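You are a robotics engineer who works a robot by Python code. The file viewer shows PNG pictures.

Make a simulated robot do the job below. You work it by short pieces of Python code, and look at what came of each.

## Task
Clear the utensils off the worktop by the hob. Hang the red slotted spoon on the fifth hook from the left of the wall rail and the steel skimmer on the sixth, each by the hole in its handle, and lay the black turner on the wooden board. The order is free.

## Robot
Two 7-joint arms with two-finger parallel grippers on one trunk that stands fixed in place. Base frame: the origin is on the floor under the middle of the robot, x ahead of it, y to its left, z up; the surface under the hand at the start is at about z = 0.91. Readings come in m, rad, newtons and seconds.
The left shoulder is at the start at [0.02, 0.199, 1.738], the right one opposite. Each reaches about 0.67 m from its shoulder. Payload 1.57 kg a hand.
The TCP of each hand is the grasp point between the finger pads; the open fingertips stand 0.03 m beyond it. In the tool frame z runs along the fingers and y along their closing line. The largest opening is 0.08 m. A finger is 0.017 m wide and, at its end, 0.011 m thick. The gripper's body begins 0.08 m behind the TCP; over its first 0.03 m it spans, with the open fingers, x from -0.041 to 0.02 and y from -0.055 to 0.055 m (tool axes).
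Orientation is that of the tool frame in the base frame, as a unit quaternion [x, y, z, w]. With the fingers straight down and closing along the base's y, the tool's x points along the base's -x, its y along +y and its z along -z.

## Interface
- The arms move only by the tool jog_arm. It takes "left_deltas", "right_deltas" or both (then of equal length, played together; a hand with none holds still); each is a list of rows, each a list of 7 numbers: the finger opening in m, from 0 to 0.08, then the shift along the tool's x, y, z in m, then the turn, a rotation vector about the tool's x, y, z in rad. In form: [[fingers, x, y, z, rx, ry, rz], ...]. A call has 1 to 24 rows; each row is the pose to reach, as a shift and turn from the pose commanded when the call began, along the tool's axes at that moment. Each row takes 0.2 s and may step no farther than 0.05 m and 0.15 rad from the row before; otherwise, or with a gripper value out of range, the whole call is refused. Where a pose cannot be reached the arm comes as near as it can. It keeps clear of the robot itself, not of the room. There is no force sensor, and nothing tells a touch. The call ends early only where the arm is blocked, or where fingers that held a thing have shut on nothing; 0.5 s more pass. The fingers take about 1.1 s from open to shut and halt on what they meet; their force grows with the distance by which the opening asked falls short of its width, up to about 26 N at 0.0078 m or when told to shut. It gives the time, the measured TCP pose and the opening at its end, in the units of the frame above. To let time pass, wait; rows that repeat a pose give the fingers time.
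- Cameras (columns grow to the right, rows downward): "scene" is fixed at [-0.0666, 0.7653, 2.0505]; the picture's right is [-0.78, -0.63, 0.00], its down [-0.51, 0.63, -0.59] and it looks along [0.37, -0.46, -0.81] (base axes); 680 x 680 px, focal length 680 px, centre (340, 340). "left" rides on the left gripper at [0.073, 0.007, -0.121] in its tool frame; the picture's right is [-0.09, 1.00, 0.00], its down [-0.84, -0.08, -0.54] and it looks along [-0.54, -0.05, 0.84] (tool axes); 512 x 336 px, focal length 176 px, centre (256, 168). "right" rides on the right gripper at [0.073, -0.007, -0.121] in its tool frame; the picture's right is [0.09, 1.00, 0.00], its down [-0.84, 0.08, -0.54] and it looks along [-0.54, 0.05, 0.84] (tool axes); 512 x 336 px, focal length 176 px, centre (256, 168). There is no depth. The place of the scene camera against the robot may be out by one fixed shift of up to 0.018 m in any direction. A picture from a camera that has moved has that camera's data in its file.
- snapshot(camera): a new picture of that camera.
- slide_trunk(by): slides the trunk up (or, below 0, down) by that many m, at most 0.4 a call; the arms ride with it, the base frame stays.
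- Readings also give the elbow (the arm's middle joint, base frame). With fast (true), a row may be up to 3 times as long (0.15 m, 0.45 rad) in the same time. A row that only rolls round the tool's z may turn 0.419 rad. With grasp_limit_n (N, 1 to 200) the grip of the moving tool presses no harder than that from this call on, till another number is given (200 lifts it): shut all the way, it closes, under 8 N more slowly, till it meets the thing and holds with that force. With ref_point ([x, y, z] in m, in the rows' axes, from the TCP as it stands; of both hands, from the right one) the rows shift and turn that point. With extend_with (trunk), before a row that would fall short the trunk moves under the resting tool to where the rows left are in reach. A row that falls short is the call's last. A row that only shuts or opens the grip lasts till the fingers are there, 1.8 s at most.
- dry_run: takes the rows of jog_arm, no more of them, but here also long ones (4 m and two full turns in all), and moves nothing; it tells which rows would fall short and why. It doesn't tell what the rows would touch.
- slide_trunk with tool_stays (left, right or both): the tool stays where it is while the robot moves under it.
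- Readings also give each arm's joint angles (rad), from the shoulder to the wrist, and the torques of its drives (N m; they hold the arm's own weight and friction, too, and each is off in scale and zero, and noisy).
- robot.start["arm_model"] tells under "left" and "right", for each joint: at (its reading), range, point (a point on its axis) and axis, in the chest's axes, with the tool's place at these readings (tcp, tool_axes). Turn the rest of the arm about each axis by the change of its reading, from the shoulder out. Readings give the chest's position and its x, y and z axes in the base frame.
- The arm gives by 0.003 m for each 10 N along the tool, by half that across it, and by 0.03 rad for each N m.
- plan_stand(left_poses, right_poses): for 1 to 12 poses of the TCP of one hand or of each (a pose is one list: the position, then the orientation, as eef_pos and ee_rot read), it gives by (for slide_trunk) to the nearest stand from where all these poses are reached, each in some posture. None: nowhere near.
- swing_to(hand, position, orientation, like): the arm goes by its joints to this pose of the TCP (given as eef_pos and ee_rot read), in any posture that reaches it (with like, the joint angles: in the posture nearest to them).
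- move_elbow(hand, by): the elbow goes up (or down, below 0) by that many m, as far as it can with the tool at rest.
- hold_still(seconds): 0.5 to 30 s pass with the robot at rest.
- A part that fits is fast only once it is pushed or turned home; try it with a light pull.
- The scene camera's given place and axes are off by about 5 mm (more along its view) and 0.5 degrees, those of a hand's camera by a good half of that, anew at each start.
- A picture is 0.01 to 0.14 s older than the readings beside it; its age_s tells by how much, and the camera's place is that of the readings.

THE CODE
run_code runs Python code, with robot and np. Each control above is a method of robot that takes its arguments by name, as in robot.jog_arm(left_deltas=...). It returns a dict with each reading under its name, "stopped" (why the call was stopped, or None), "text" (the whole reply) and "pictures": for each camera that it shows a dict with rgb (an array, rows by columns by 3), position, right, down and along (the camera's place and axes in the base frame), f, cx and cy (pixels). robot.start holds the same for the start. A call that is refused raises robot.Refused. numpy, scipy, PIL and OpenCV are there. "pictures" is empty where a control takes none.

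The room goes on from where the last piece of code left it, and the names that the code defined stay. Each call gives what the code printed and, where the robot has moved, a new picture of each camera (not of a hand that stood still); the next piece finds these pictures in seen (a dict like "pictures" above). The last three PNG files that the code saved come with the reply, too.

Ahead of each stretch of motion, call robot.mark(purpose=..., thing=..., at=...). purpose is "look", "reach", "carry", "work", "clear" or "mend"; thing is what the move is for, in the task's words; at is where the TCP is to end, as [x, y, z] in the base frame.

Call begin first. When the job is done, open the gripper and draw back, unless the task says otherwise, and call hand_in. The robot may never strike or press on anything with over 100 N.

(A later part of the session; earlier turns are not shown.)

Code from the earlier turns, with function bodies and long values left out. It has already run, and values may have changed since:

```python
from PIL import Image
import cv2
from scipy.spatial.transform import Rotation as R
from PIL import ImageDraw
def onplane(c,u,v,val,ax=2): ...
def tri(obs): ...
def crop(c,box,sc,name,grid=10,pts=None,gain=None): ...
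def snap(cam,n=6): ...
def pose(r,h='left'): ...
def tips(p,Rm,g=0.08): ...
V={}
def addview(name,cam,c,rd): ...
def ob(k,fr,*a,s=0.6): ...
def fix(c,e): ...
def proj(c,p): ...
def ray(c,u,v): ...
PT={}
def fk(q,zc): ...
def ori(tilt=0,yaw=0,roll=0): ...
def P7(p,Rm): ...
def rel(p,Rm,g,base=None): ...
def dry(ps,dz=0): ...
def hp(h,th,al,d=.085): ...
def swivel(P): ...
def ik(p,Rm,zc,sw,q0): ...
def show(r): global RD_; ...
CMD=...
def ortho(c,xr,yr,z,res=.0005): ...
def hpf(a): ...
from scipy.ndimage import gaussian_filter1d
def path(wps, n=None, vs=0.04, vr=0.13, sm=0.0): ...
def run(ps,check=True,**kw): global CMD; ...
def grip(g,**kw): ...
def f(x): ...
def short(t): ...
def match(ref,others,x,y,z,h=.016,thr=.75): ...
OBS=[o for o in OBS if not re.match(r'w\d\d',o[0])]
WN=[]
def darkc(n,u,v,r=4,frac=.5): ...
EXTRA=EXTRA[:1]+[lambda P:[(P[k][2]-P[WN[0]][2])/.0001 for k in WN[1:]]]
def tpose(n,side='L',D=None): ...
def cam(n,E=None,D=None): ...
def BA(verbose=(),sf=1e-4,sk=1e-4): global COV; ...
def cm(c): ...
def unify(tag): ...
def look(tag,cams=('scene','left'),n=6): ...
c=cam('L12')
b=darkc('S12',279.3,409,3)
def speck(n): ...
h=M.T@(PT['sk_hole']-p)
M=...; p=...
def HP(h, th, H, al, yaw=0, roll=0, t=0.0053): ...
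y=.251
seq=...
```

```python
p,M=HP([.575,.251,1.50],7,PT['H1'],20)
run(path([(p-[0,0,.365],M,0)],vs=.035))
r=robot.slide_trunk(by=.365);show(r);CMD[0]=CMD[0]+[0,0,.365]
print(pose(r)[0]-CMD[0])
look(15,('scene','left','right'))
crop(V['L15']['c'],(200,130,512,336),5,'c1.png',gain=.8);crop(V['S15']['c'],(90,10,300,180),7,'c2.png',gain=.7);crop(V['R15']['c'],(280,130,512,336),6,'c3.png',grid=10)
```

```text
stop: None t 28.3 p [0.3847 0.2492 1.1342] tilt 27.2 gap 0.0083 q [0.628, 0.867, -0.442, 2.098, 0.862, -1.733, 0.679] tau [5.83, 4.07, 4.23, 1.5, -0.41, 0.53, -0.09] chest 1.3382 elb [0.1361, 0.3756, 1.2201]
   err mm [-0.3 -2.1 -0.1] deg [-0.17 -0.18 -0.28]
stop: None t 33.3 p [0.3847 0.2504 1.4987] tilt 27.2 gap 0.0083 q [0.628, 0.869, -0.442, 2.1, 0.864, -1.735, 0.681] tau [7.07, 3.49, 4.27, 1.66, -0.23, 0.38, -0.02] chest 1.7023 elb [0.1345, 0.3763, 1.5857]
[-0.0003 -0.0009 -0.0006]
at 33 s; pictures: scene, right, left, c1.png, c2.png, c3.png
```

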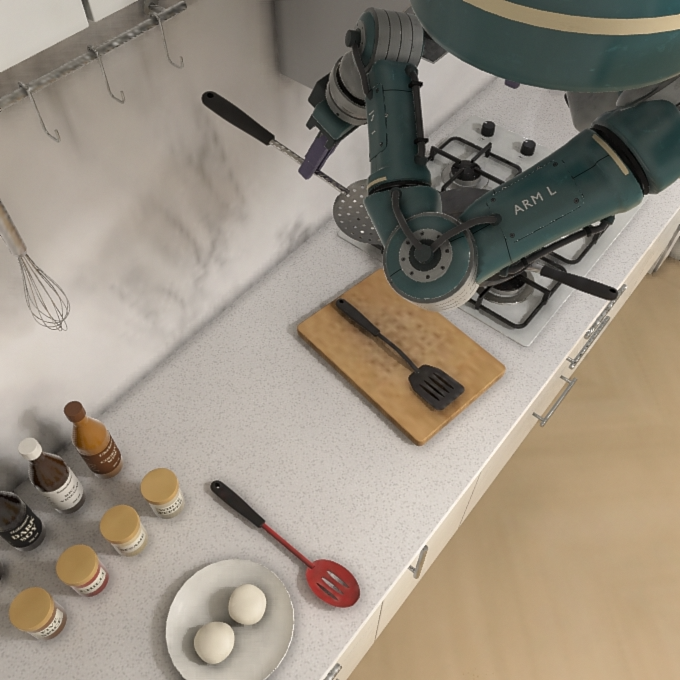

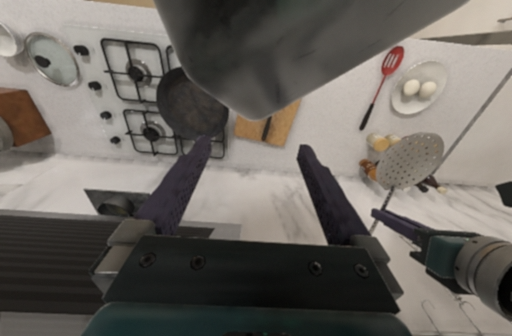

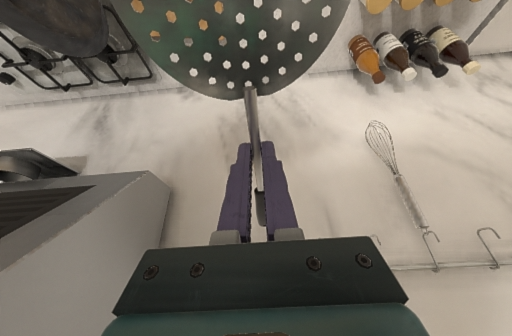

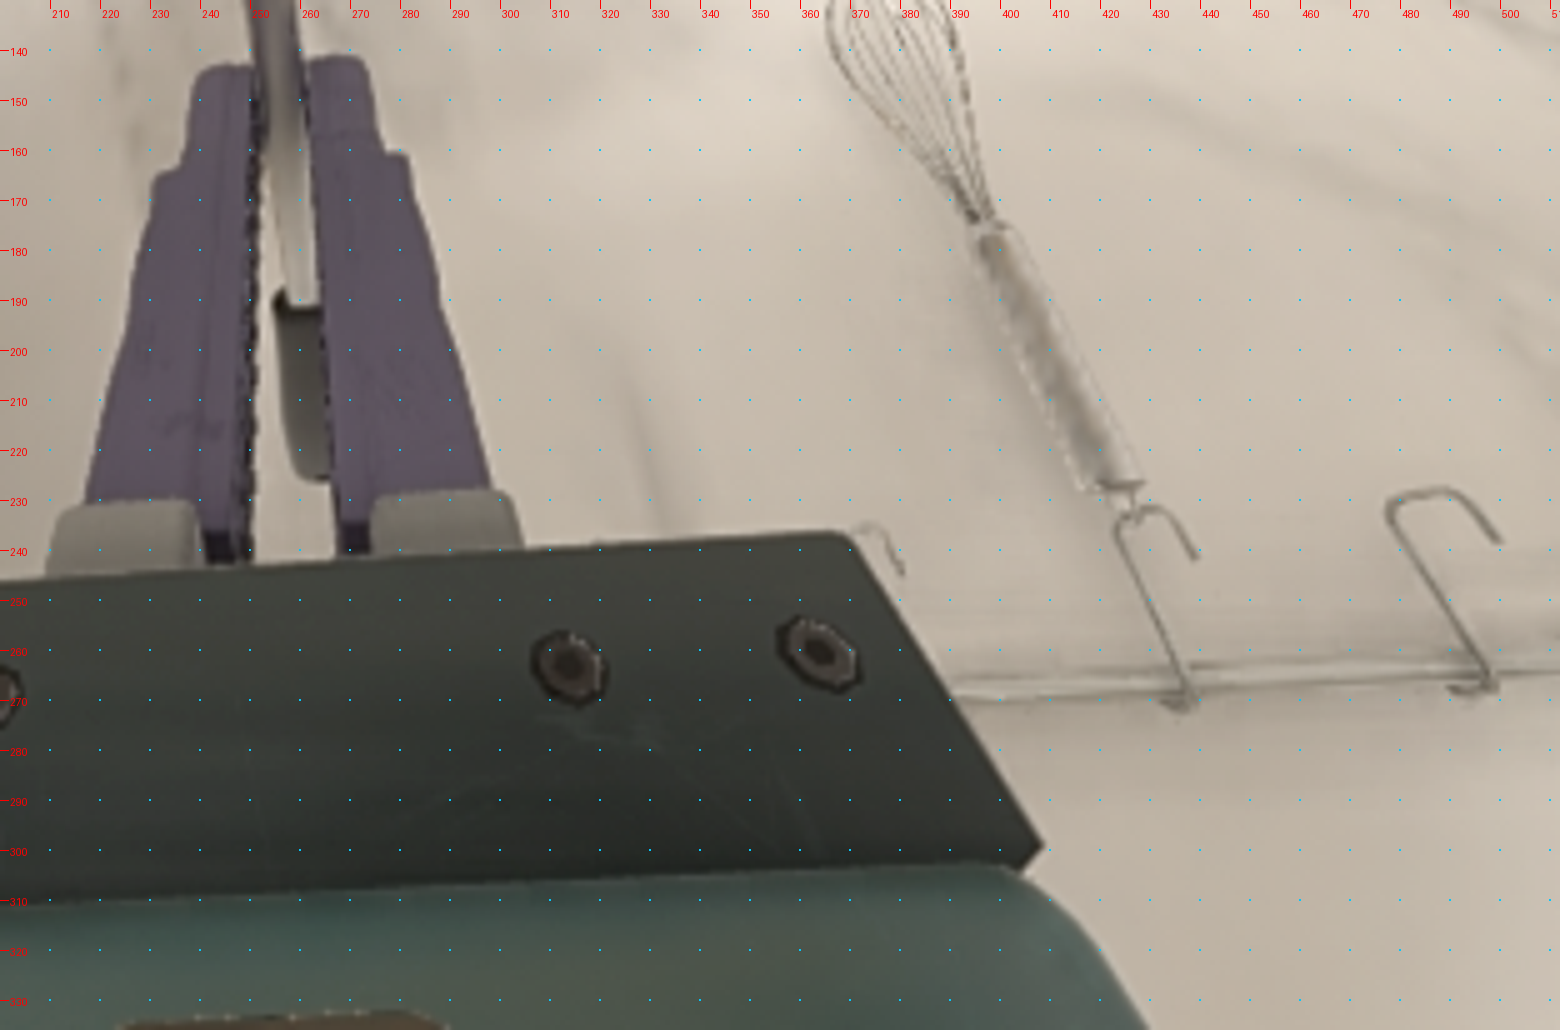

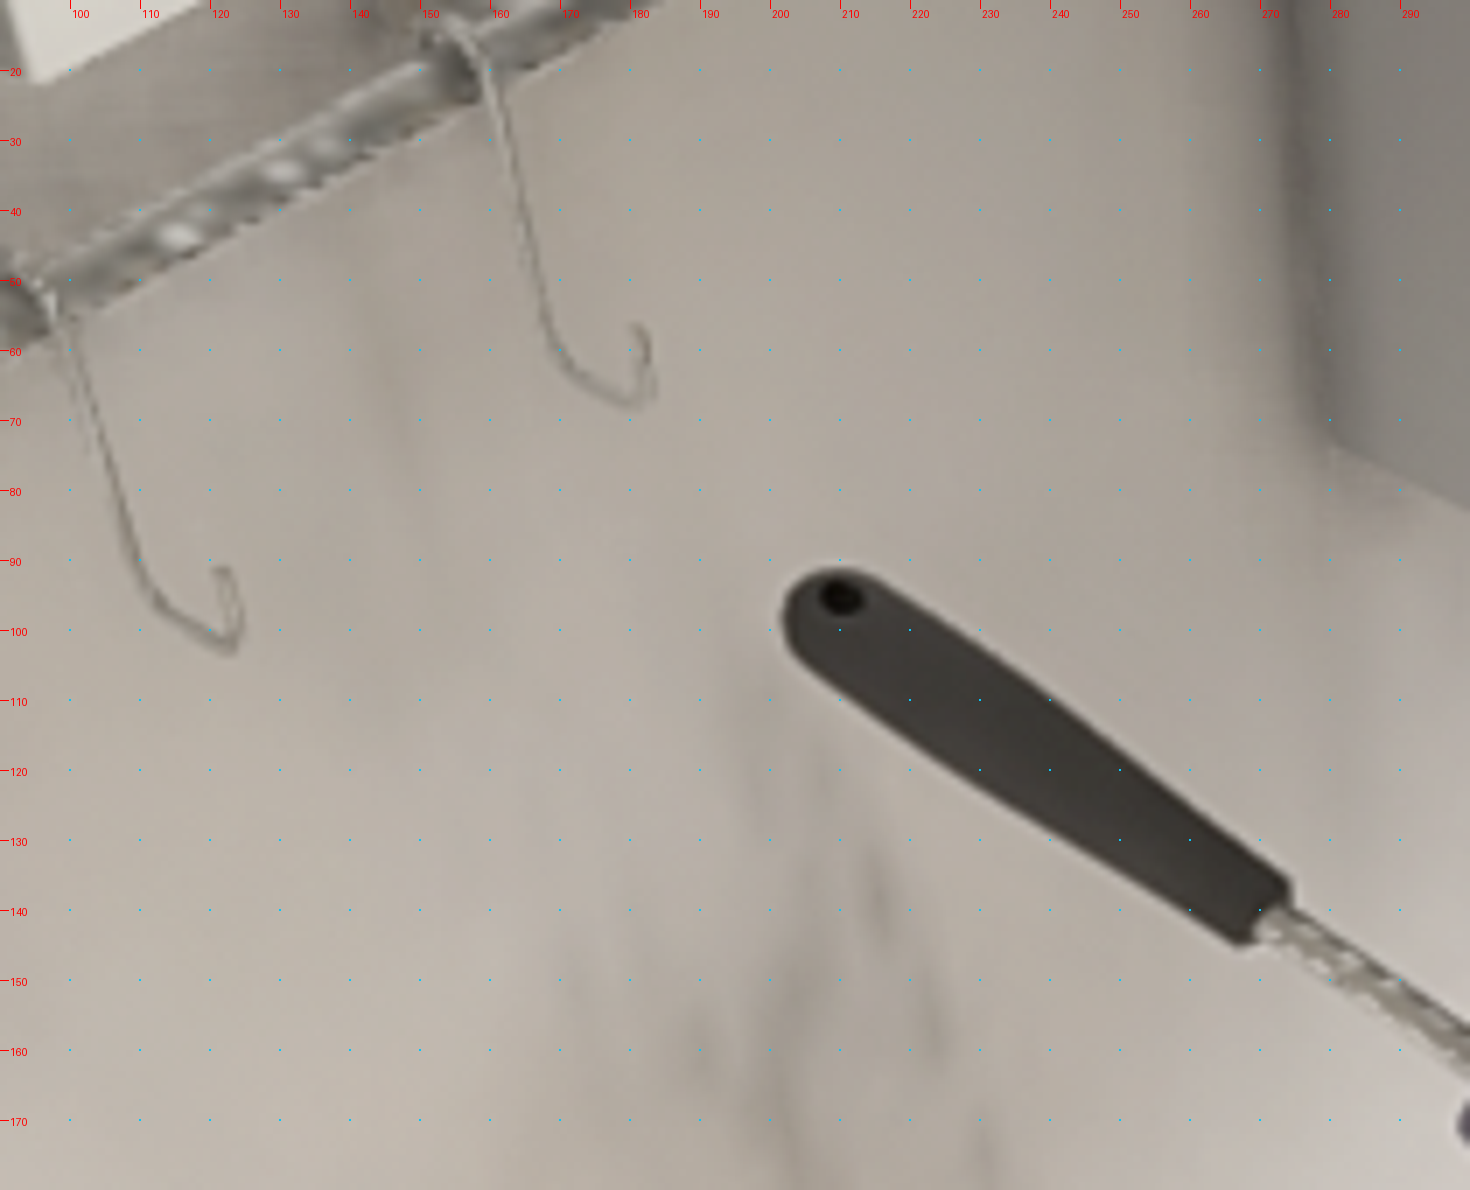

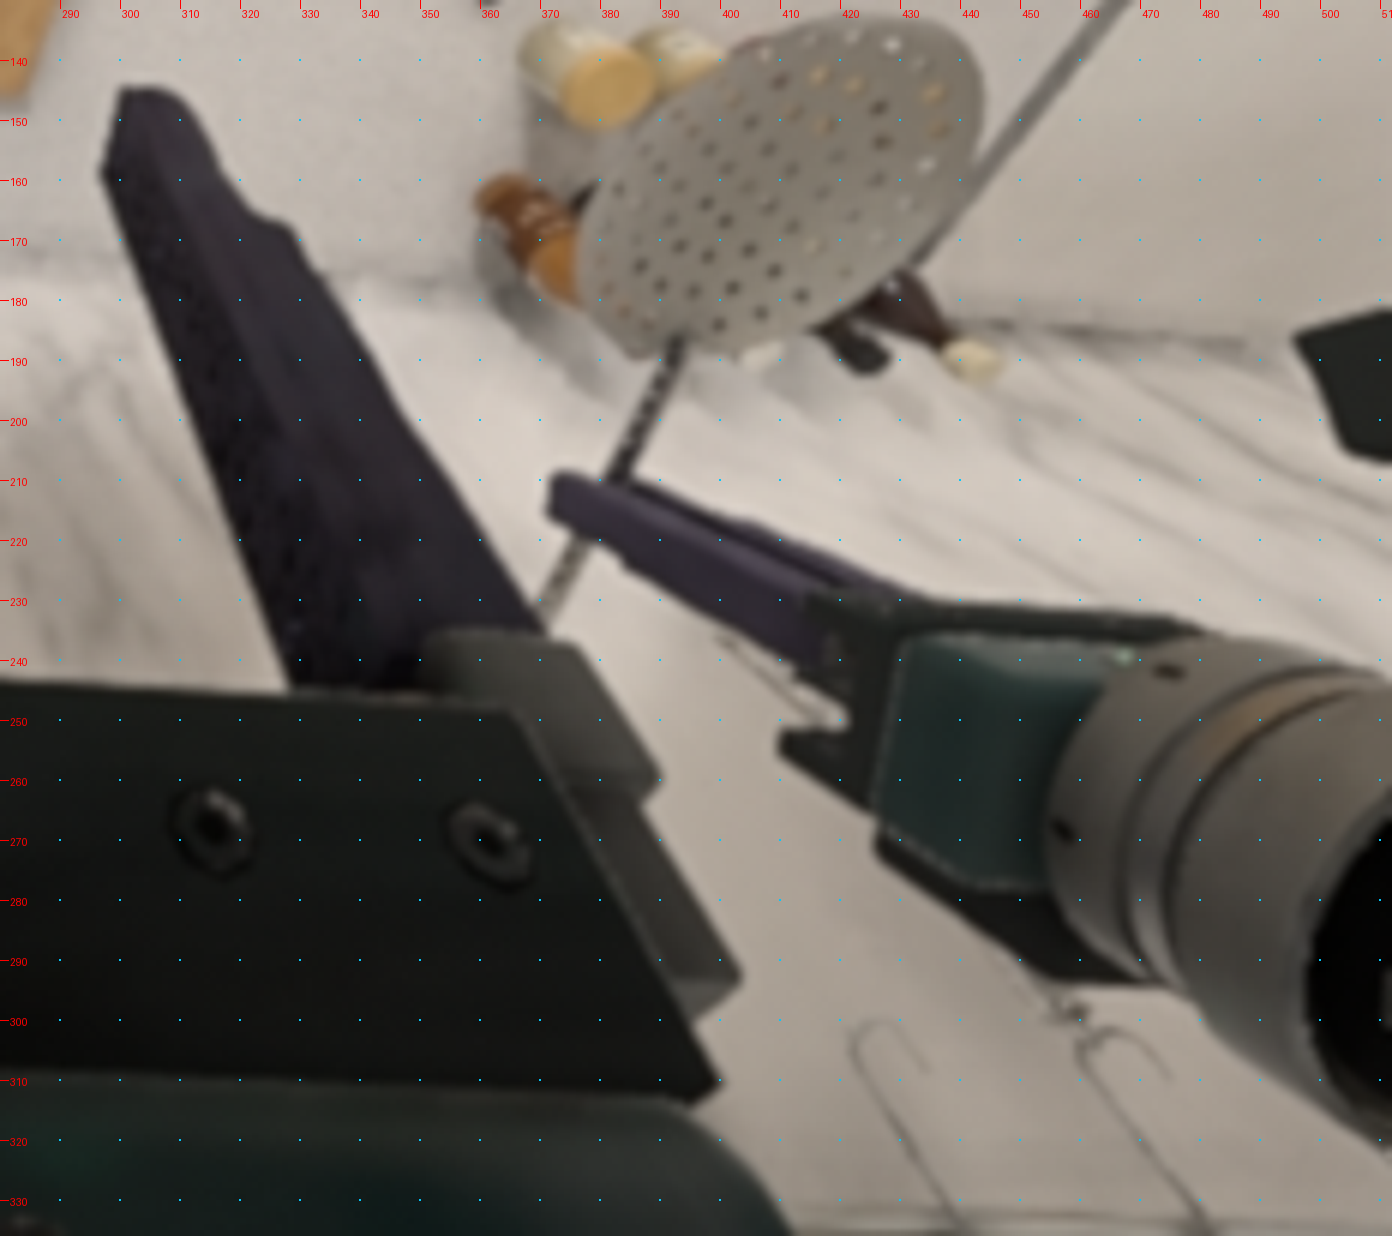

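```python
OBS=[o for o in OBS if not o[0].startswith('hook4')]
ob('k6','W','S0',180.8,56.9,s=.4);ob('k5','W','S0',121.6,91.7,s=.4);ob('k4','W','S0',56,130.2,s=.4)
ob('k4','W','R0',422.1,290.1,'L15',380.3,244.7,'R15',434.5,308.3,s=.5)
ob('k3','W','R0',460.1,292.1,'L15',439,241.3,'R15',474.8,309.8,s=.5)
ob('k2','W','R0',497.5,294.1,'L15',499.6,238.1,s=.5);ob('k1','W','L0',442.4,283.3,s=.5)
EXTRA=EXTRA[:2]+[lambda P:[(P['k%d'%i][a]-P['k6'][a])/.0002 for i in range(1,6) for a in(0,2)]+[(P['k%d'%(i-1)][1]-2*P['k%d'%i][1]+P['k%d'%(i+1)][1])/.0003 for i in range(2,6)]]
for i in range(1,7): PT['k%d'%i]=np.array([.621,.85-.1*i,1.541])
p,M=tpose('S15');e=proj(cam('S15'),p+M@PT['H1']);a=darkc('S15',210.3,95.3,5);print(e,a)
ob('H1','L','S15',*a,s=.3);ob('H1','L','L15',265.2,225.4,s=.4)
ob('whisk','W','L15',396.5,175,s=1.5)
BA(['H1','k'])
p,M=HP([.60,PT['k6'][1],PT['k6'][2]+.016],7,PT['H1'],20)
print('wrist',p-.21*M[:,2])
run(path([(CMD[0]+[.012,0,.04],M,0),(p,M,0)],n=5,sm=.1))
look(16,('scene','left','right'),n=10)
crop(V['L16']['c'],(230,170,512,260),6,'c1.png',gain=.8,pts=[proj(cam('L16'),PT['k%d'%i]) for i in range(2,7)]);crop(V['S16']['c'],(140,10,260,110),11,'c2.png',gain=.7,grid=5);crop(V['R16']['c'],(280,130,512,336),5,'c3.png',grid=10)
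```

```text
[210.3566  95.0971] (210.0988835725678, 95.44404572036152)
scene [ 0.003  -0.0038  0.0021 -0.0017  0.0011 -0.0057 -0.      0.    ] +- [0.0014 0.0016 0.0015 0.0013 0.0013 0.0013 0.0001 0.0001]
left [ 0.     -0.0013  0.0015  0.0018  0.0052  0.002   0.     -0.    ] +- [0.0002 0.0005 0.0006 0.0012 0.0013 0.0011 0.0001 0.0001]
right [ 0.0005 -0.0023  0.002  -0.006  -0.001   0.0014 -0.     -0.    ] +- [0.0002 0.0005 0.0007 0.0018 0.0015 0.0018 0.0001 0.0001]
H1 [-0.1714 -0.0004  0.0809] sd [0.6 0.5 0.9] S13(-0.2,-0.3) S14(0.0,0.7) L13(-0.1,-0.0) L14(-0.1,-0.0) S15(0.1,-0.2) L15(-0.1,-0.0)
k1 [0.6217 0.7509 1.5415] sd [1.1 1.5 0.9] L0(0.1,0.0)
k2 [0.6217 0.6507 1.5415] sd [1.1 1.2 1. ] R0(-0.1,-0.2) L15(-0.0,-0.0)
k3 [0.6217 0.5505 1.5414] sd [1.1 0.9 0.9] R0(0.1,0.1) L15(-0.2,0.3) R15(0.3,0.1)
k4 [0.6216 0.4503 1.5415] sd [1.1 0.8 0.9] S0(-0.1,0.2) R0(0.1,0.4) L15(-0.3,0.4) R15(-0.1,-0.1)
k5 [0.6217 0.35   1.5415] sd [1.1 0.8 0.9] S0(0.1,0.0)
k6 [0.6217 0.2498 1.5415] sd [1.1 1.  0.9] S0(0.1,0.1)
chi2 80.83396384103978 376
wrist [0.3146 0.2502 1.7442]
stop: None t 34.7 p [0.4106 0.2481 1.5563] tilt 27.2 gap 0.0083 q [0.981, 0.866, -0.604, 1.951, 1.012, -1.803, 0.695] tau [6.87, 2.96, 4.4, 0.88, -0.32, 0.52, -0.04] chest 1.7027 elb [0.1689, 0.3706, 1.6268]
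   err mm [ 0.7 -2.1 -0.8] deg [-0.17 -0.18 -0.28]
at 35 s; pictures: scene, left, c1.png, c2.png, c3.png
```

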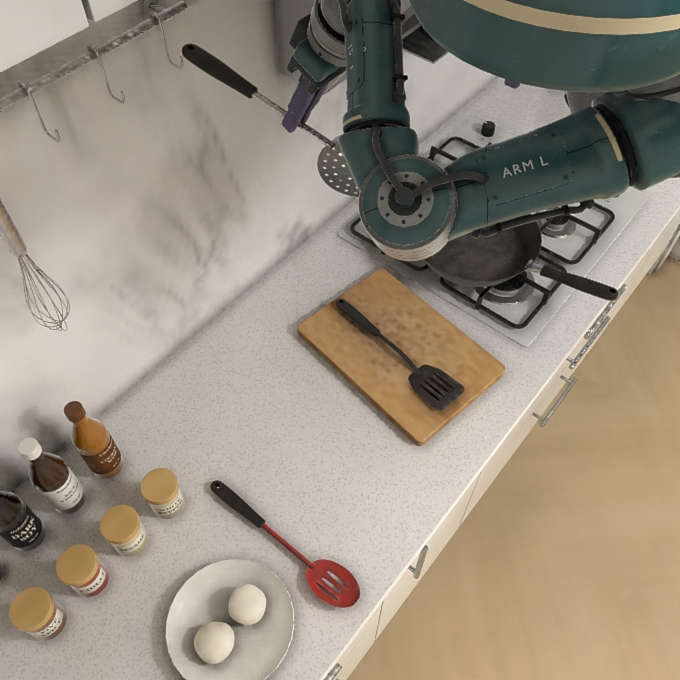

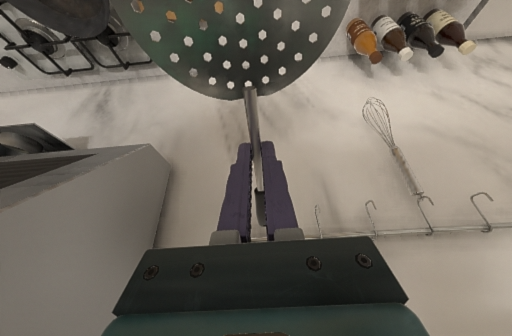

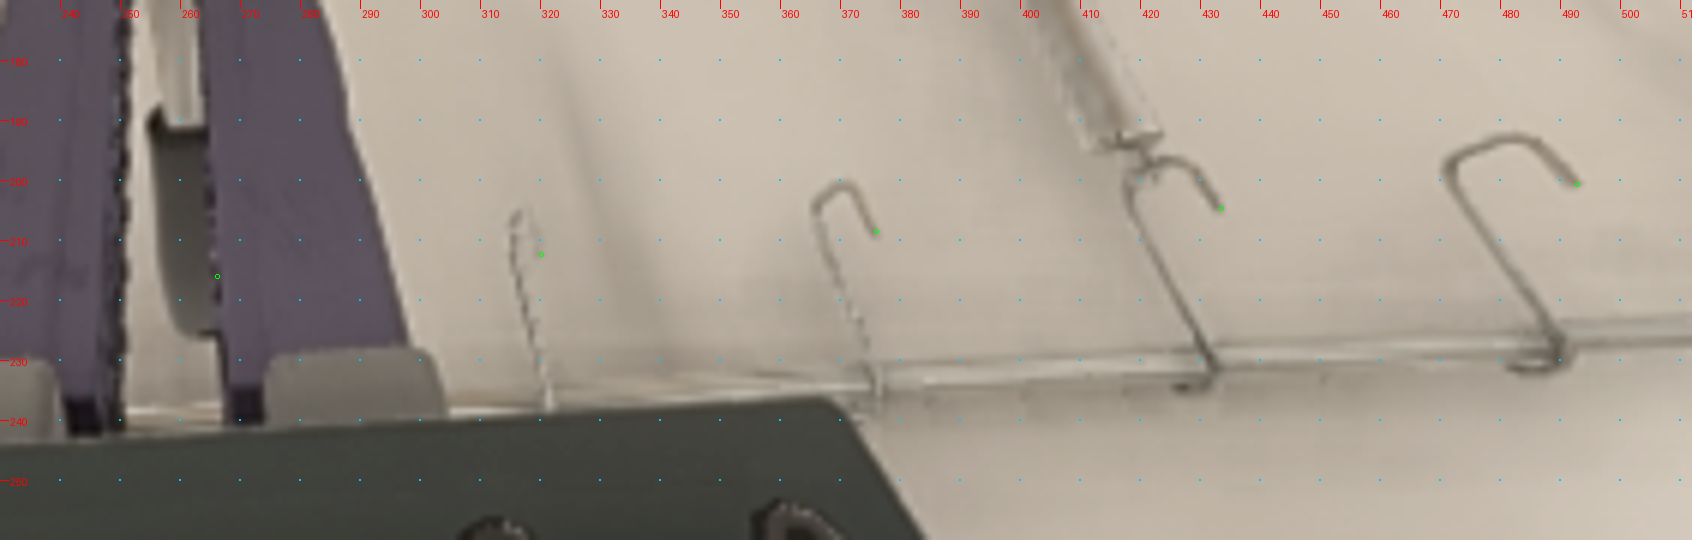

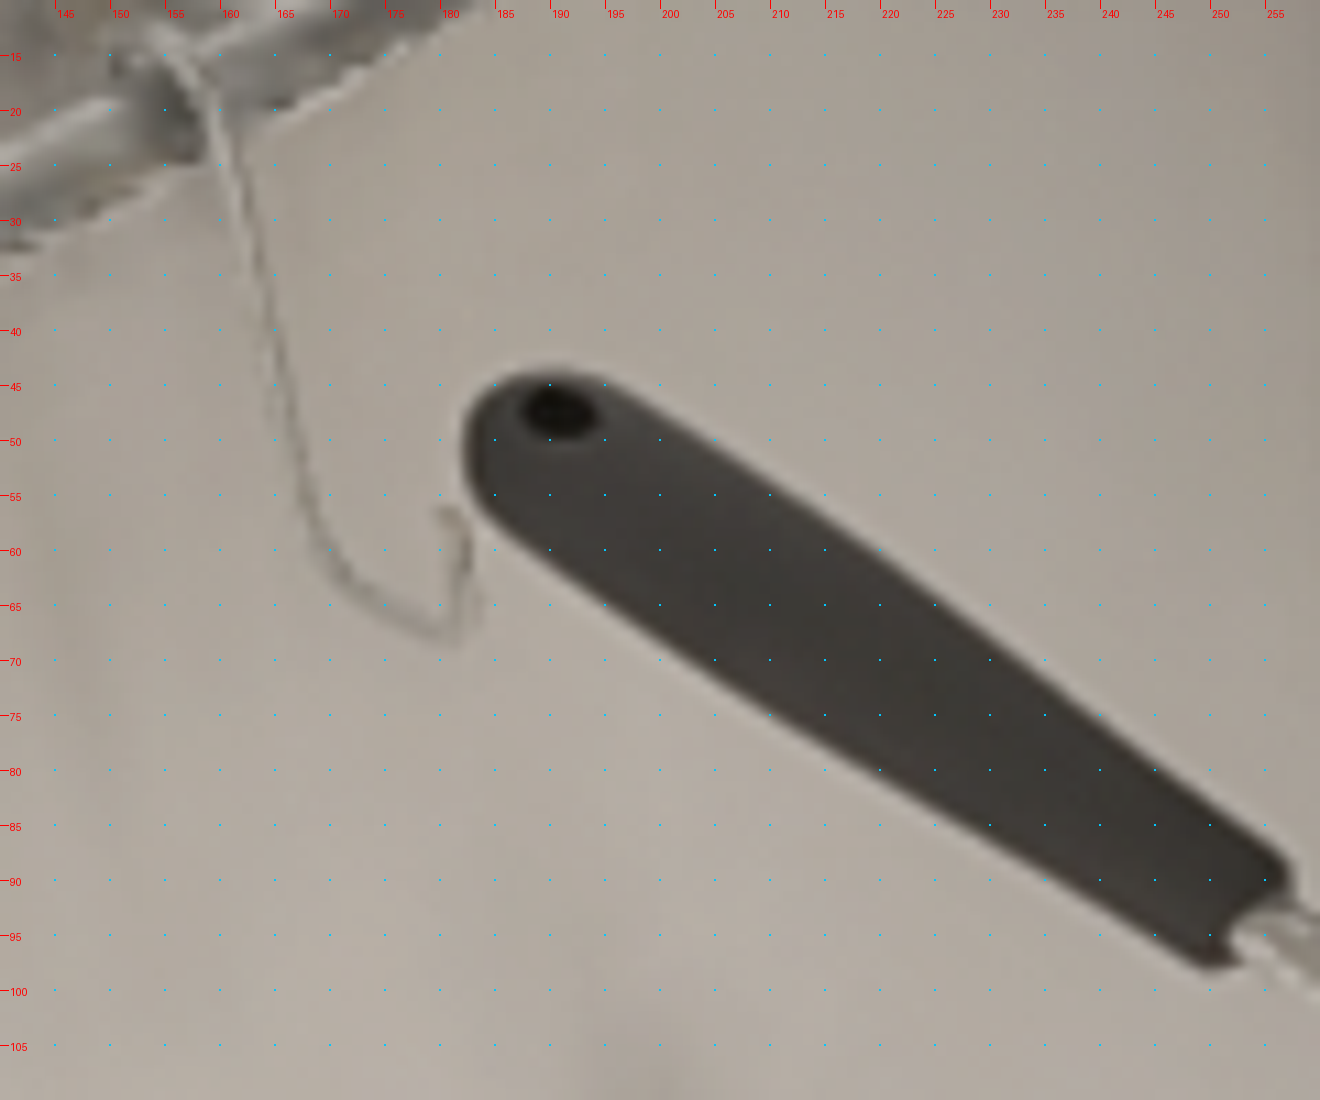

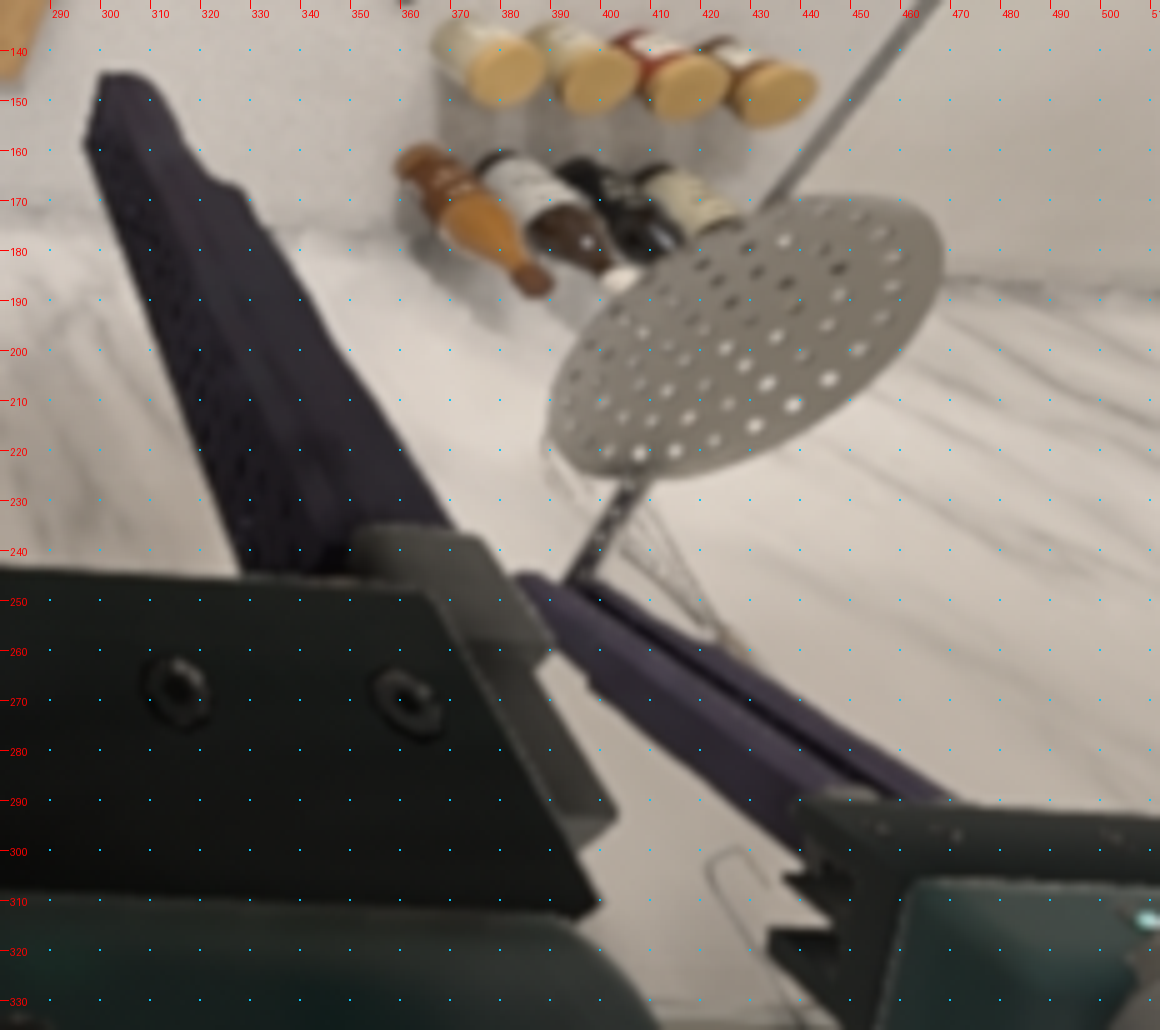

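```python
a=darkc('S16',191,47.3,5);print(a);ob('H1','L','S16',*a,s=.3);ob('H1','L','L16',265.2,225.4,s=.4)
ob('k4','W','L16',375.7,208.9,s=.4);ob('k3','W','L16',433.1,204.6,s=.4);ob('k2','W','L16',492.6,200.5,s=.4)
BA(['H1','k'])
def side(n,k,res=.00015):
    c=cam(n);t=PT[k];xs=np.arange(-.012,.042,res);zs=np.arange(.02,-.031,-res);Z,X=np.meshgrid(zs,xs,indexing='ij')
    uv=proj(c,np.stack([X+t[0],X*0+t[1],Z+t[2]],-1))-.5
    g=cv2.remap(c['f32'].mean(2).astype(np.float32),uv[...,0].astype(np.float32),uv[...,1].astype(np.float32),cv2.INTER_CUBIC)
    g=np.clip((g-np.median(g))*2.5+170,0,255).astype(np.uint8);im=Image.fromarray(g).convert('RGB');d=ImageDraw.Draw(im)
    for x in np.arange(-.01,.041,.005):
        for z in np.arange(-.03,.021,.005):
            u,v=(x+.012)/res,(.02-z)/res;d.ellipse([u-1,v-1,u+1,v+1],fill=(255,0,0) if abs(x)<1e-6 or abs(z)<1e-6 else (0,120,255))
    d.text((4,4),n+' '+k,fill=(255,0,0));return im
def sheet(ims,cols,name):
    w,h=ims[0].size;im=Image.new('RGB',(w*cols,h*((len(ims)+cols-1)//cols)))
    for i,a in enumerate(ims): im.paste(a,(w*(i%cols),h*(i//cols)))
    im.save(name)
sheet([side(*a) for a in [('S1','k6'),('S1','k5'),('S1','k4'),('S0','k4'),('S0','k6'),('S0','k5'),('L16','k2'),('L16','k3'),('L15','k2'),('L0','k1'),('R0','k2'),('L16','k4')]],4,'c1.png')
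crop(V['L16']['c'],(245,180,285,240),20,'c2.png',gain=.6,grid=5)
crop(V['S1']['c'],(160,45,195,75),30,'c3.png',grid=5,pts=[proj(cam('S1'),PT['k6'])])
p,M=tpose('L16');print(p-CMD[0],p+M@PT['H1'],p+M@PT['H1']-PT['k6'])
```

```text
(190.7507558700547, 47.548440012865875)
scene [ 0.0029 -0.0036  0.0016 -0.0015  0.0013 -0.0053 -0.      0.    ] +- [0.0014 0.0015 0.0013 0.0013 0.0013 0.0012 0.0001 0.0001]
left [ 0.0001 -0.0013  0.0014  0.0018  0.0051  0.0024  0.     -0.    ] +- [0.0002 0.0005 0.0006 0.0012 0.0012 0.0011 0.0001 0.0001]
right [ 0.0006 -0.0023  0.002  -0.0059 -0.0012  0.0018 -0.     -0.    ] +- [0.0002 0.0005 0.0006 0.0017 0.0014 0.0017 0.0001 0.0001]
H1 [-0.1714 -0.0004  0.081 ] sd [0.6 0.4 0.8] S13(-0.2,-0.2) S14(0.0,0.7) L13(-0.0,-0.1) L14(-0.0,-0.1) S15(0.1,-0.1) L15(-0.0,-0.1) S16(-0.0,-0.1) L16(-0.0,-0.1)
k1 [0.622  0.7511 1.5415] sd [1.  1.5 0.9] L0(0.1,-0.0)
k2 [0.622  0.6508 1.5415] sd [1.  1.1 0.9] R0(-0.1,-0.2) L15(0.0,-0.1) L16(-0.1,0.2)
k3 [0.622  0.5504 1.5414] sd [1.  0.9 0.9] R0(0.0,0.1) L15(-0.2,0.2) R15(0.3,0.1) L16(0.1,0.1)
k4 [0.622  0.4501 1.5415] sd [1.  0.7 0.9] S0(-0.1,0.2) R0(0.0,0.4) L15(-0.4,0.3) R15(-0.1,-0.1) L16(0.0,-0.2)
k5 [0.6221 0.3497 1.5415] sd [1.  0.7 0.9] S0(0.1,0.1)
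k6 [0.622  0.2494 1.5415] sd [1.  0.9 0.9] S0(0.1,0.2)
chi2 82.92920875642687 386
[ 0.0008 -0.0016 -0.0006] [0.6001 0.2474 1.5625] [-0.0219 -0.0021  0.021 ]
at 35 s; pictures: c1.png, c2.png, c3.png
```

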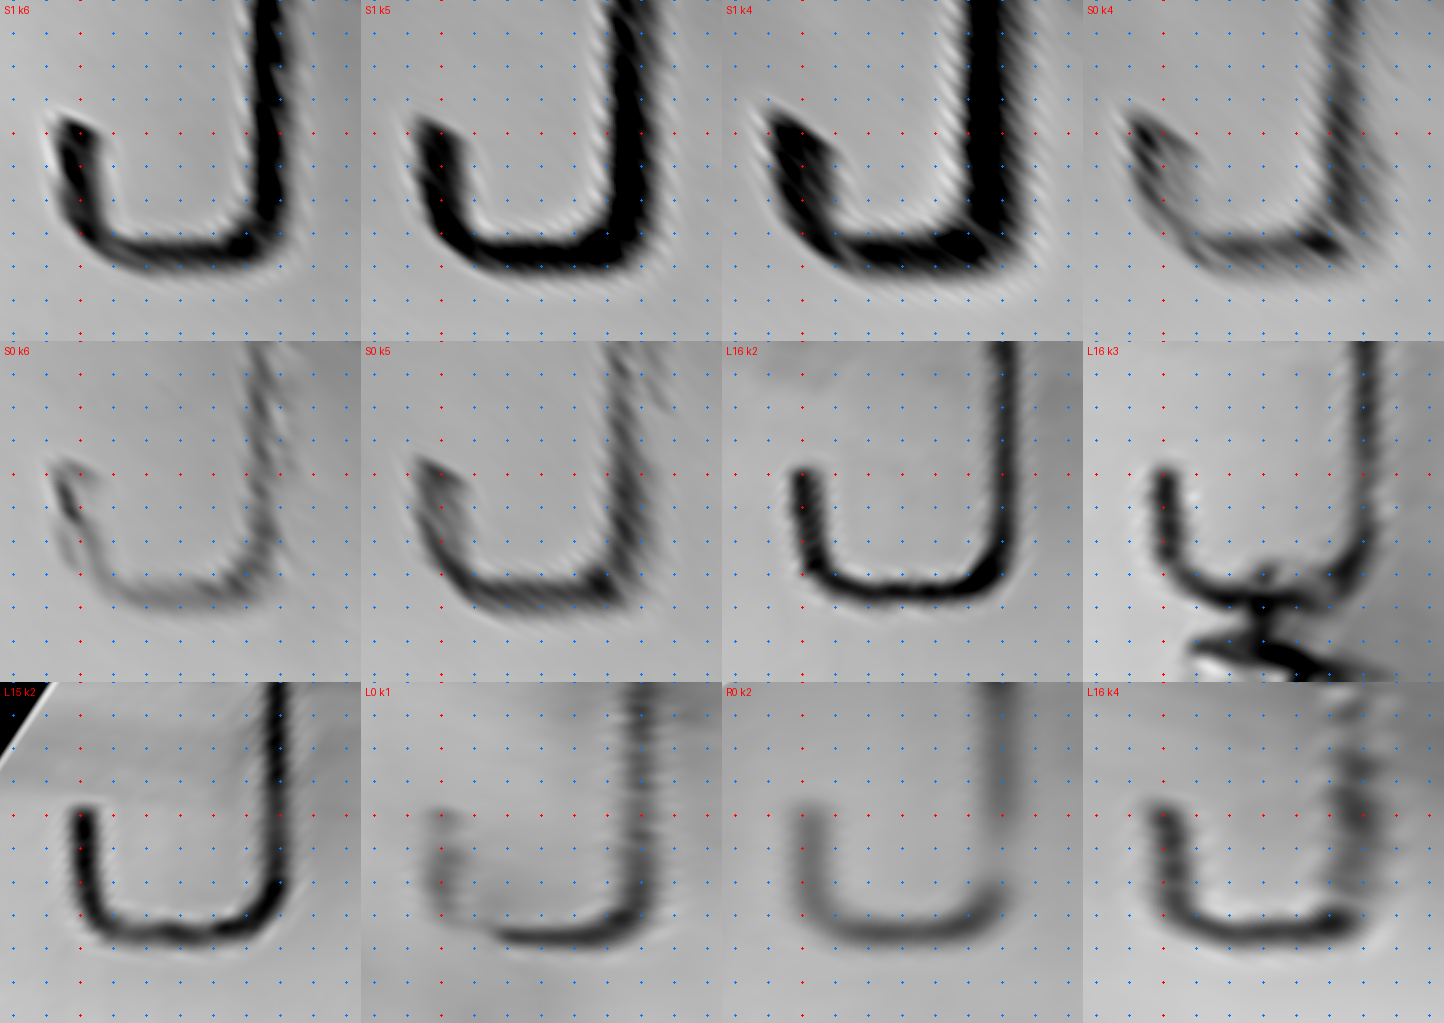

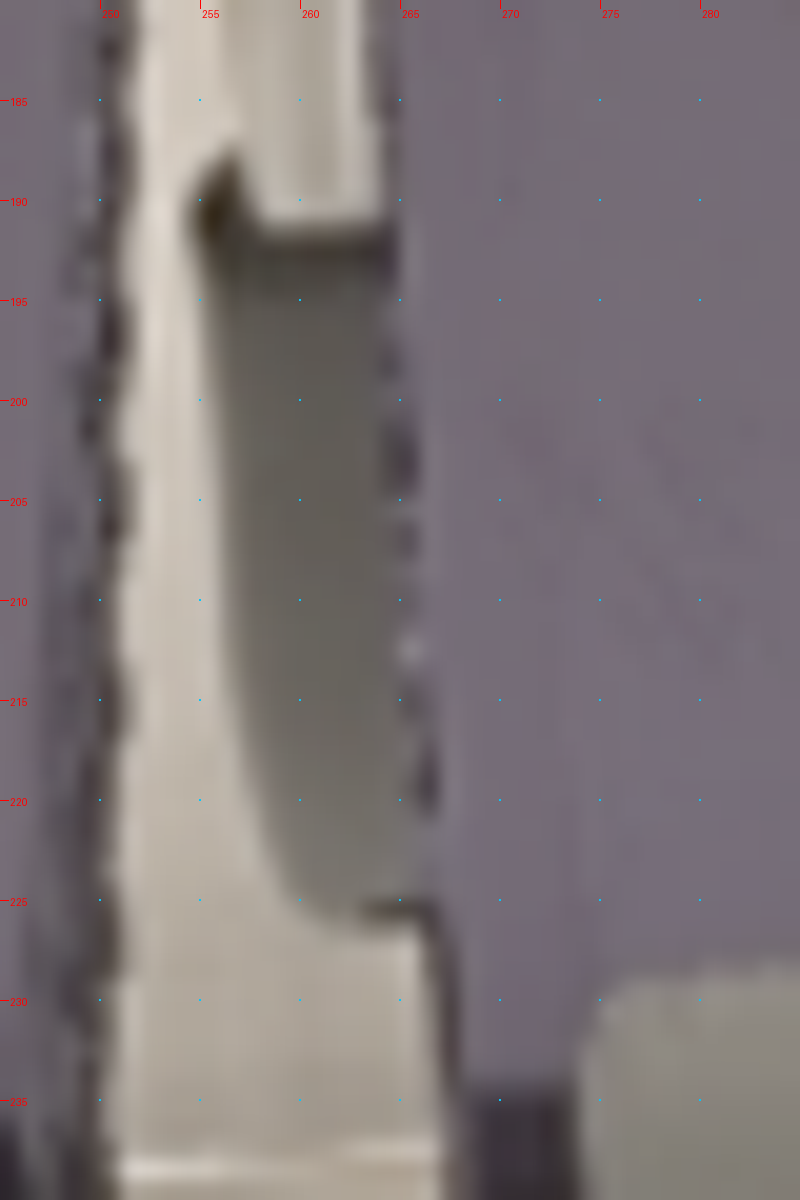

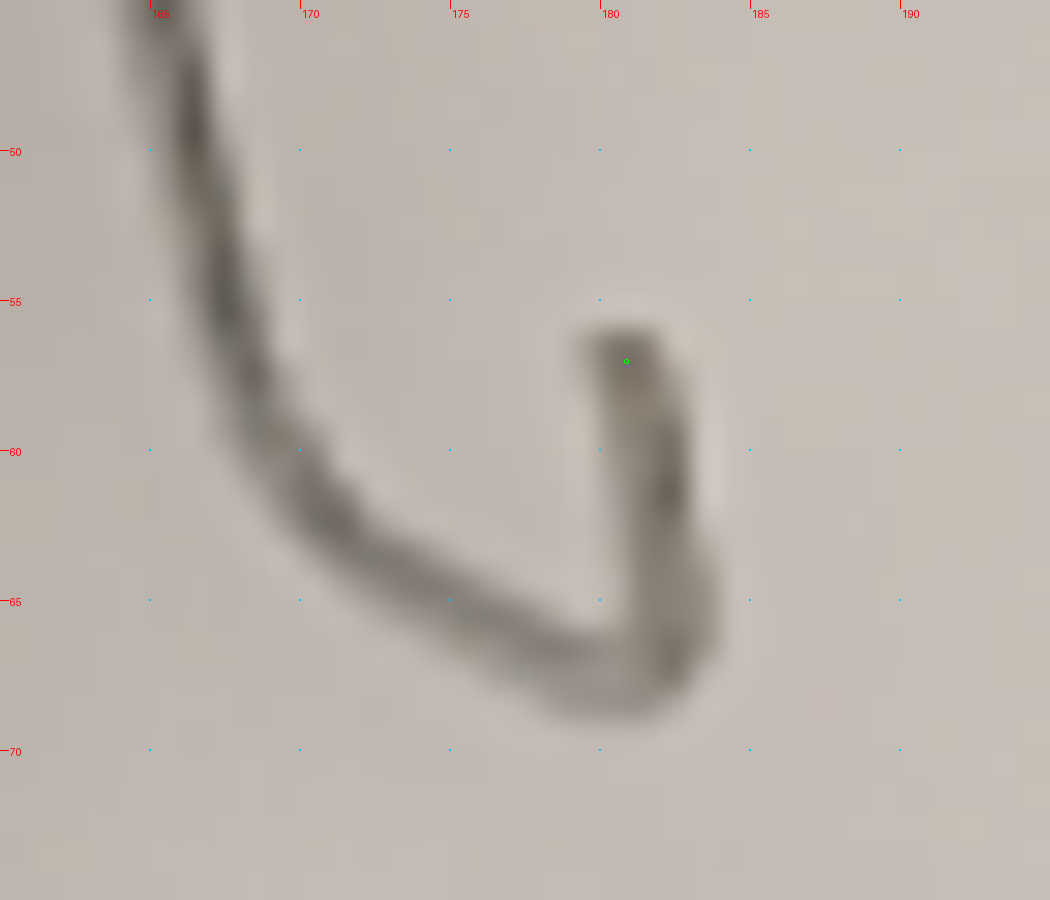

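```python
from scipy.ndimage import map_coordinates
def hull(views,frame,s,thr=None):
    # frame(n) gives the hole's top and axes (along, left, up); returns tangent lines in the (left, up) plane, mm
    out=[]
    for n in views:
        o,A=frame(n);c=cam(n);g=c['f32'].mean(2);q=o+A@[s,0,-.006];d=A.T@(q-c['position']);nn=np.array([0,-d[2],d[1]]);nn/=np.linalg.norm(nn)
        ts=np.arange(-.022,.022,.0001);uv=proj(c,q+np.outer(ts,A@nn))-.5;pr=map_coordinates(g,[uv[:,1],uv[:,0]],order=1);m=len(ts)//2;e=[]
        for sg in(-1,1):
            a=pr[m::sg];i0=np.argmax(np.diff(gaussian_filter1d(a,4)));th=(a[max(i0-25,0)]+a[min(i0+25,len(a)-1)])/2;i=max(i0-25,0)+np.argmax(a[max(i0-25,0):]>th);e.append(sg*i*.1)
        out.append((n,np.round(nn[1:],2),round(e[1]-e[0],1),round((e[0]+e[1])/2,1)))
    return out
for s in(0,-.01,-.03,-.06,-.1):
    print('s',s)
    o=hull(['S0','R1','L5','L4','L1'],lambda n:(PT['sk_hole'],np.eye(3)),s);print(' rest',[(a,list(map(float,b)),float(c),float(d)) for a,b,c,d in o],'centre',np.linalg.lstsq([a[1] for a in o],[a[3] for a in o],rcond=None)[0]-[0,6])
    o=hull(['S14','S15','S16','R14'],lambda n:(tpose(n)[0]+tpose(n)[1]@PT['H1'],tpose(n)[1]@ori(20).T),s);print(' held',[(a,list(map(float,b)),float(c),float(d)) for a,b,c,d in o],'centre',np.linalg.lstsq([a[1] for a in o],[a[3] for a in o],rcond=None)[0]-[0,6])
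    o=hull(['S0','R1','L4','L7','L8','L12'],lambda n:(PT['sp_hole'],np.eye(3)),s);print(' spoon',[(a,list(map(float,b)),float(c),float(d)) for a,b,c,d in o],'centre',np.linalg.lstsq([a[1] for a in o],[a[3] for a in o],rcond=None)[0]-[0,6])
sheet([crop(V['L5']['c'],(455,100,512,150),12,None,gain=.5),crop(V['L8']['c'],(385,140,442,190),12,None,gain=.5),crop(V['L4']['c'],(155,195,212,245),12,None,gain=.5),crop(V['L4']['c'],(320,175,377,225),12,None,gain=.5)],2,'c1.png')
```

```text
s 0
 rest [('S0', [0.93, -0.36], 23.0, -0.2), ('R1', [0.79, 0.62], 17.8, -0.7), ('L5', [0.63, 0.78], 18.7, -1.9), ('L4', [0.82, -0.57], 21.6, 0.3), ('L1', [0.98, -0.2], 22.9, -0.5)] centre [-0.6258 -7.2947]
 held [('S14', [0.93, -0.38], 22.8, -0.2), ('S15', [0.78, -0.63], 21.5, 0.5), ('S16', [0.75, -0.66], 20.9, 0.8), ('R14', [0.75, 0.66], 17.6, -1.3)] centre [-0.546 -7.477]
 spoon [('S0', [0.98, -0.22], 10.3, -5.1), ('R1', [0.64, 0.77], 18.4, 0.5), ('L4', [0.86, 0.51], 22.6, 0.1), ('L7', [0.56, 0.83], 19.1, -1.2), ('L8', [0.44, 0.9], 18.2, -1.1), ('L12', [0.52, 0.85], 18.8, -1.5)] centre [-3.4298 -4.3283]
s -0.01
 rest [('S0', [0.93, -0.36], 23.3, -0.2), ('R1', [0.79, 0.62], 19.8, -0.3), ('L5', [0.63, 0.78], 19.6, -1.7), ('L4', [0.82, -0.57], 22.1, -0.1), ('L1', [0.98, -0.2], 23.7, 0.0)] centre [-0.4524 -6.935 ]
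 held [('S14', [0.93, -0.38], 23.4, -0.2), ('S15', [0.78, -0.63], 22.2, 0.3), ('S16', [0.75, -0.66], 21.9, 0.5), ('R14', [0.75, 0.66], 19.0, -0.7)] centre [-0.3073 -6.8245]
 spoon [('S0', [0.98, -0.22], 23.3, 1.0), ('R1', [0.64, 0.77], 20.4, 1.1), ('L4', [0.86, 0.51], 23.0, 0.3), ('L7', [0.56, 0.83], 20.4, -0.6), ('L8', [0.44, 0.9], 18.7, -1.0), ('L12', [0.52, 0.85], 19.8, -1.0)] centre [ 1.0079 -7.1216]
s -0.03
 rest [('S0', [0.93, -0.36], 23.7, -0.2), ('R1', [0.79, 0.62], 19.8, -0.3), ('L5', [0.63, 0.78], 15.8, -3.9), ('L4', [0.82, -0.57], 22.6, -0.2), ('L1', [0.98, -0.2], 23.8, -0.7)] centre [-1.0695 -7.9634]
 held [('S14', [0.93, -0.38], 23.6, -0.1), ('S15', [0.78, -0.63], 22.8, 0.3), ('S16', [0.75, -0.66], 22.4, 0.4), ('R14', [0.75, 0.66], 19.7, -0.4)] centre [-0.1267 -6.5565]
 spoon [('S0', [0.98, -0.22], 23.5, 1.0), ('R1', [0.64, 0.77], 20.4, 1.4), ('L4', [0.86, 0.51], 23.6, 0.5), ('L7', [0.56, 0.83], 20.9, -0.2), ('L8', [0.44, 0.9], 19.7, -0.2), ('L12', [0.52, 0.85], 20.6, -0.5)] centre [ 1.0269 -6.5543]
s -0.06
 rest [('S0', [0.93, -0.36], 21.4, -0.4), ('R1', [0.79, 0.62], 18.2, 0.0), ('L5', [0.63, 0.78], 11.1, -5.6), ('L4', [0.82, -0.57], 27.1, 2.9), ('L1', [0.98, -0.2], 21.9, -0.8)] centre [-0.674  -9.8516]
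 held [('S14', [0.93, -0.38], 21.5, -0.1), ('S15', [0.78, -0.63], 20.7, 0.1), ('S16', [0.75, -0.66], 20.5, 0.1), ('R14', [0.75, 0.66], 17.8, -0.2)] centre [-0.1067 -6.2217]
 spoon [('S0', [0.98, -0.22], 30.6, 5.5), ('R1', [0.64, 0.77], 18.1, 1.9), ('L4', [0.86, 0.51], 21.4, 0.8), ('L7', [0.56, 0.83], 19.2, 0.5), ('L8', [0.44, 0.9], 18.3, 0.5), ('L12', [0.52, 0.85], 18.7, 0.3)] centre [ 4.2966 -8.207 ]
s -0.1
 rest [('S0', [0.93, -0.36], 17.0, -0.4), ('R1', [0.79, 0.62], 14.6, -0.2), ('L5', [0.63, 0.78], 14.1, -7.0), ('L4', [0.82, -0.57], 22.6, 2.5), ('L1', [0.98, -0.2], 16.8, -0.8)] centre [ -1.066  -10.5204]
 held [('S14', [0.93, -0.38], 17.0, 0.0), ('S15', [0.78, -0.63], 16.6, 0.2), ('S16', [0.75, -0.66], 16.5, 0.0), ('R14', [0.75, 0.66], 14.2, 0.1)] centre [ 0.0932 -5.9867]
 spoon [('S0', [0.98, -0.22], 16.9, 0.8), ('R1', [0.64, 0.77], 14.5, 2.8), ('L4', [0.86, 0.51], 17.4, 1.3), ('L7', [0.56, 0.83], 15.6, 1.1), ('L8', [0.44, 0.9], 14.8, 1.1), ('L12', [0.52, 0.85], 15.2, 1.0)] centre [ 1.154 -5.018]
at 35 s; pictures: c1.png
```

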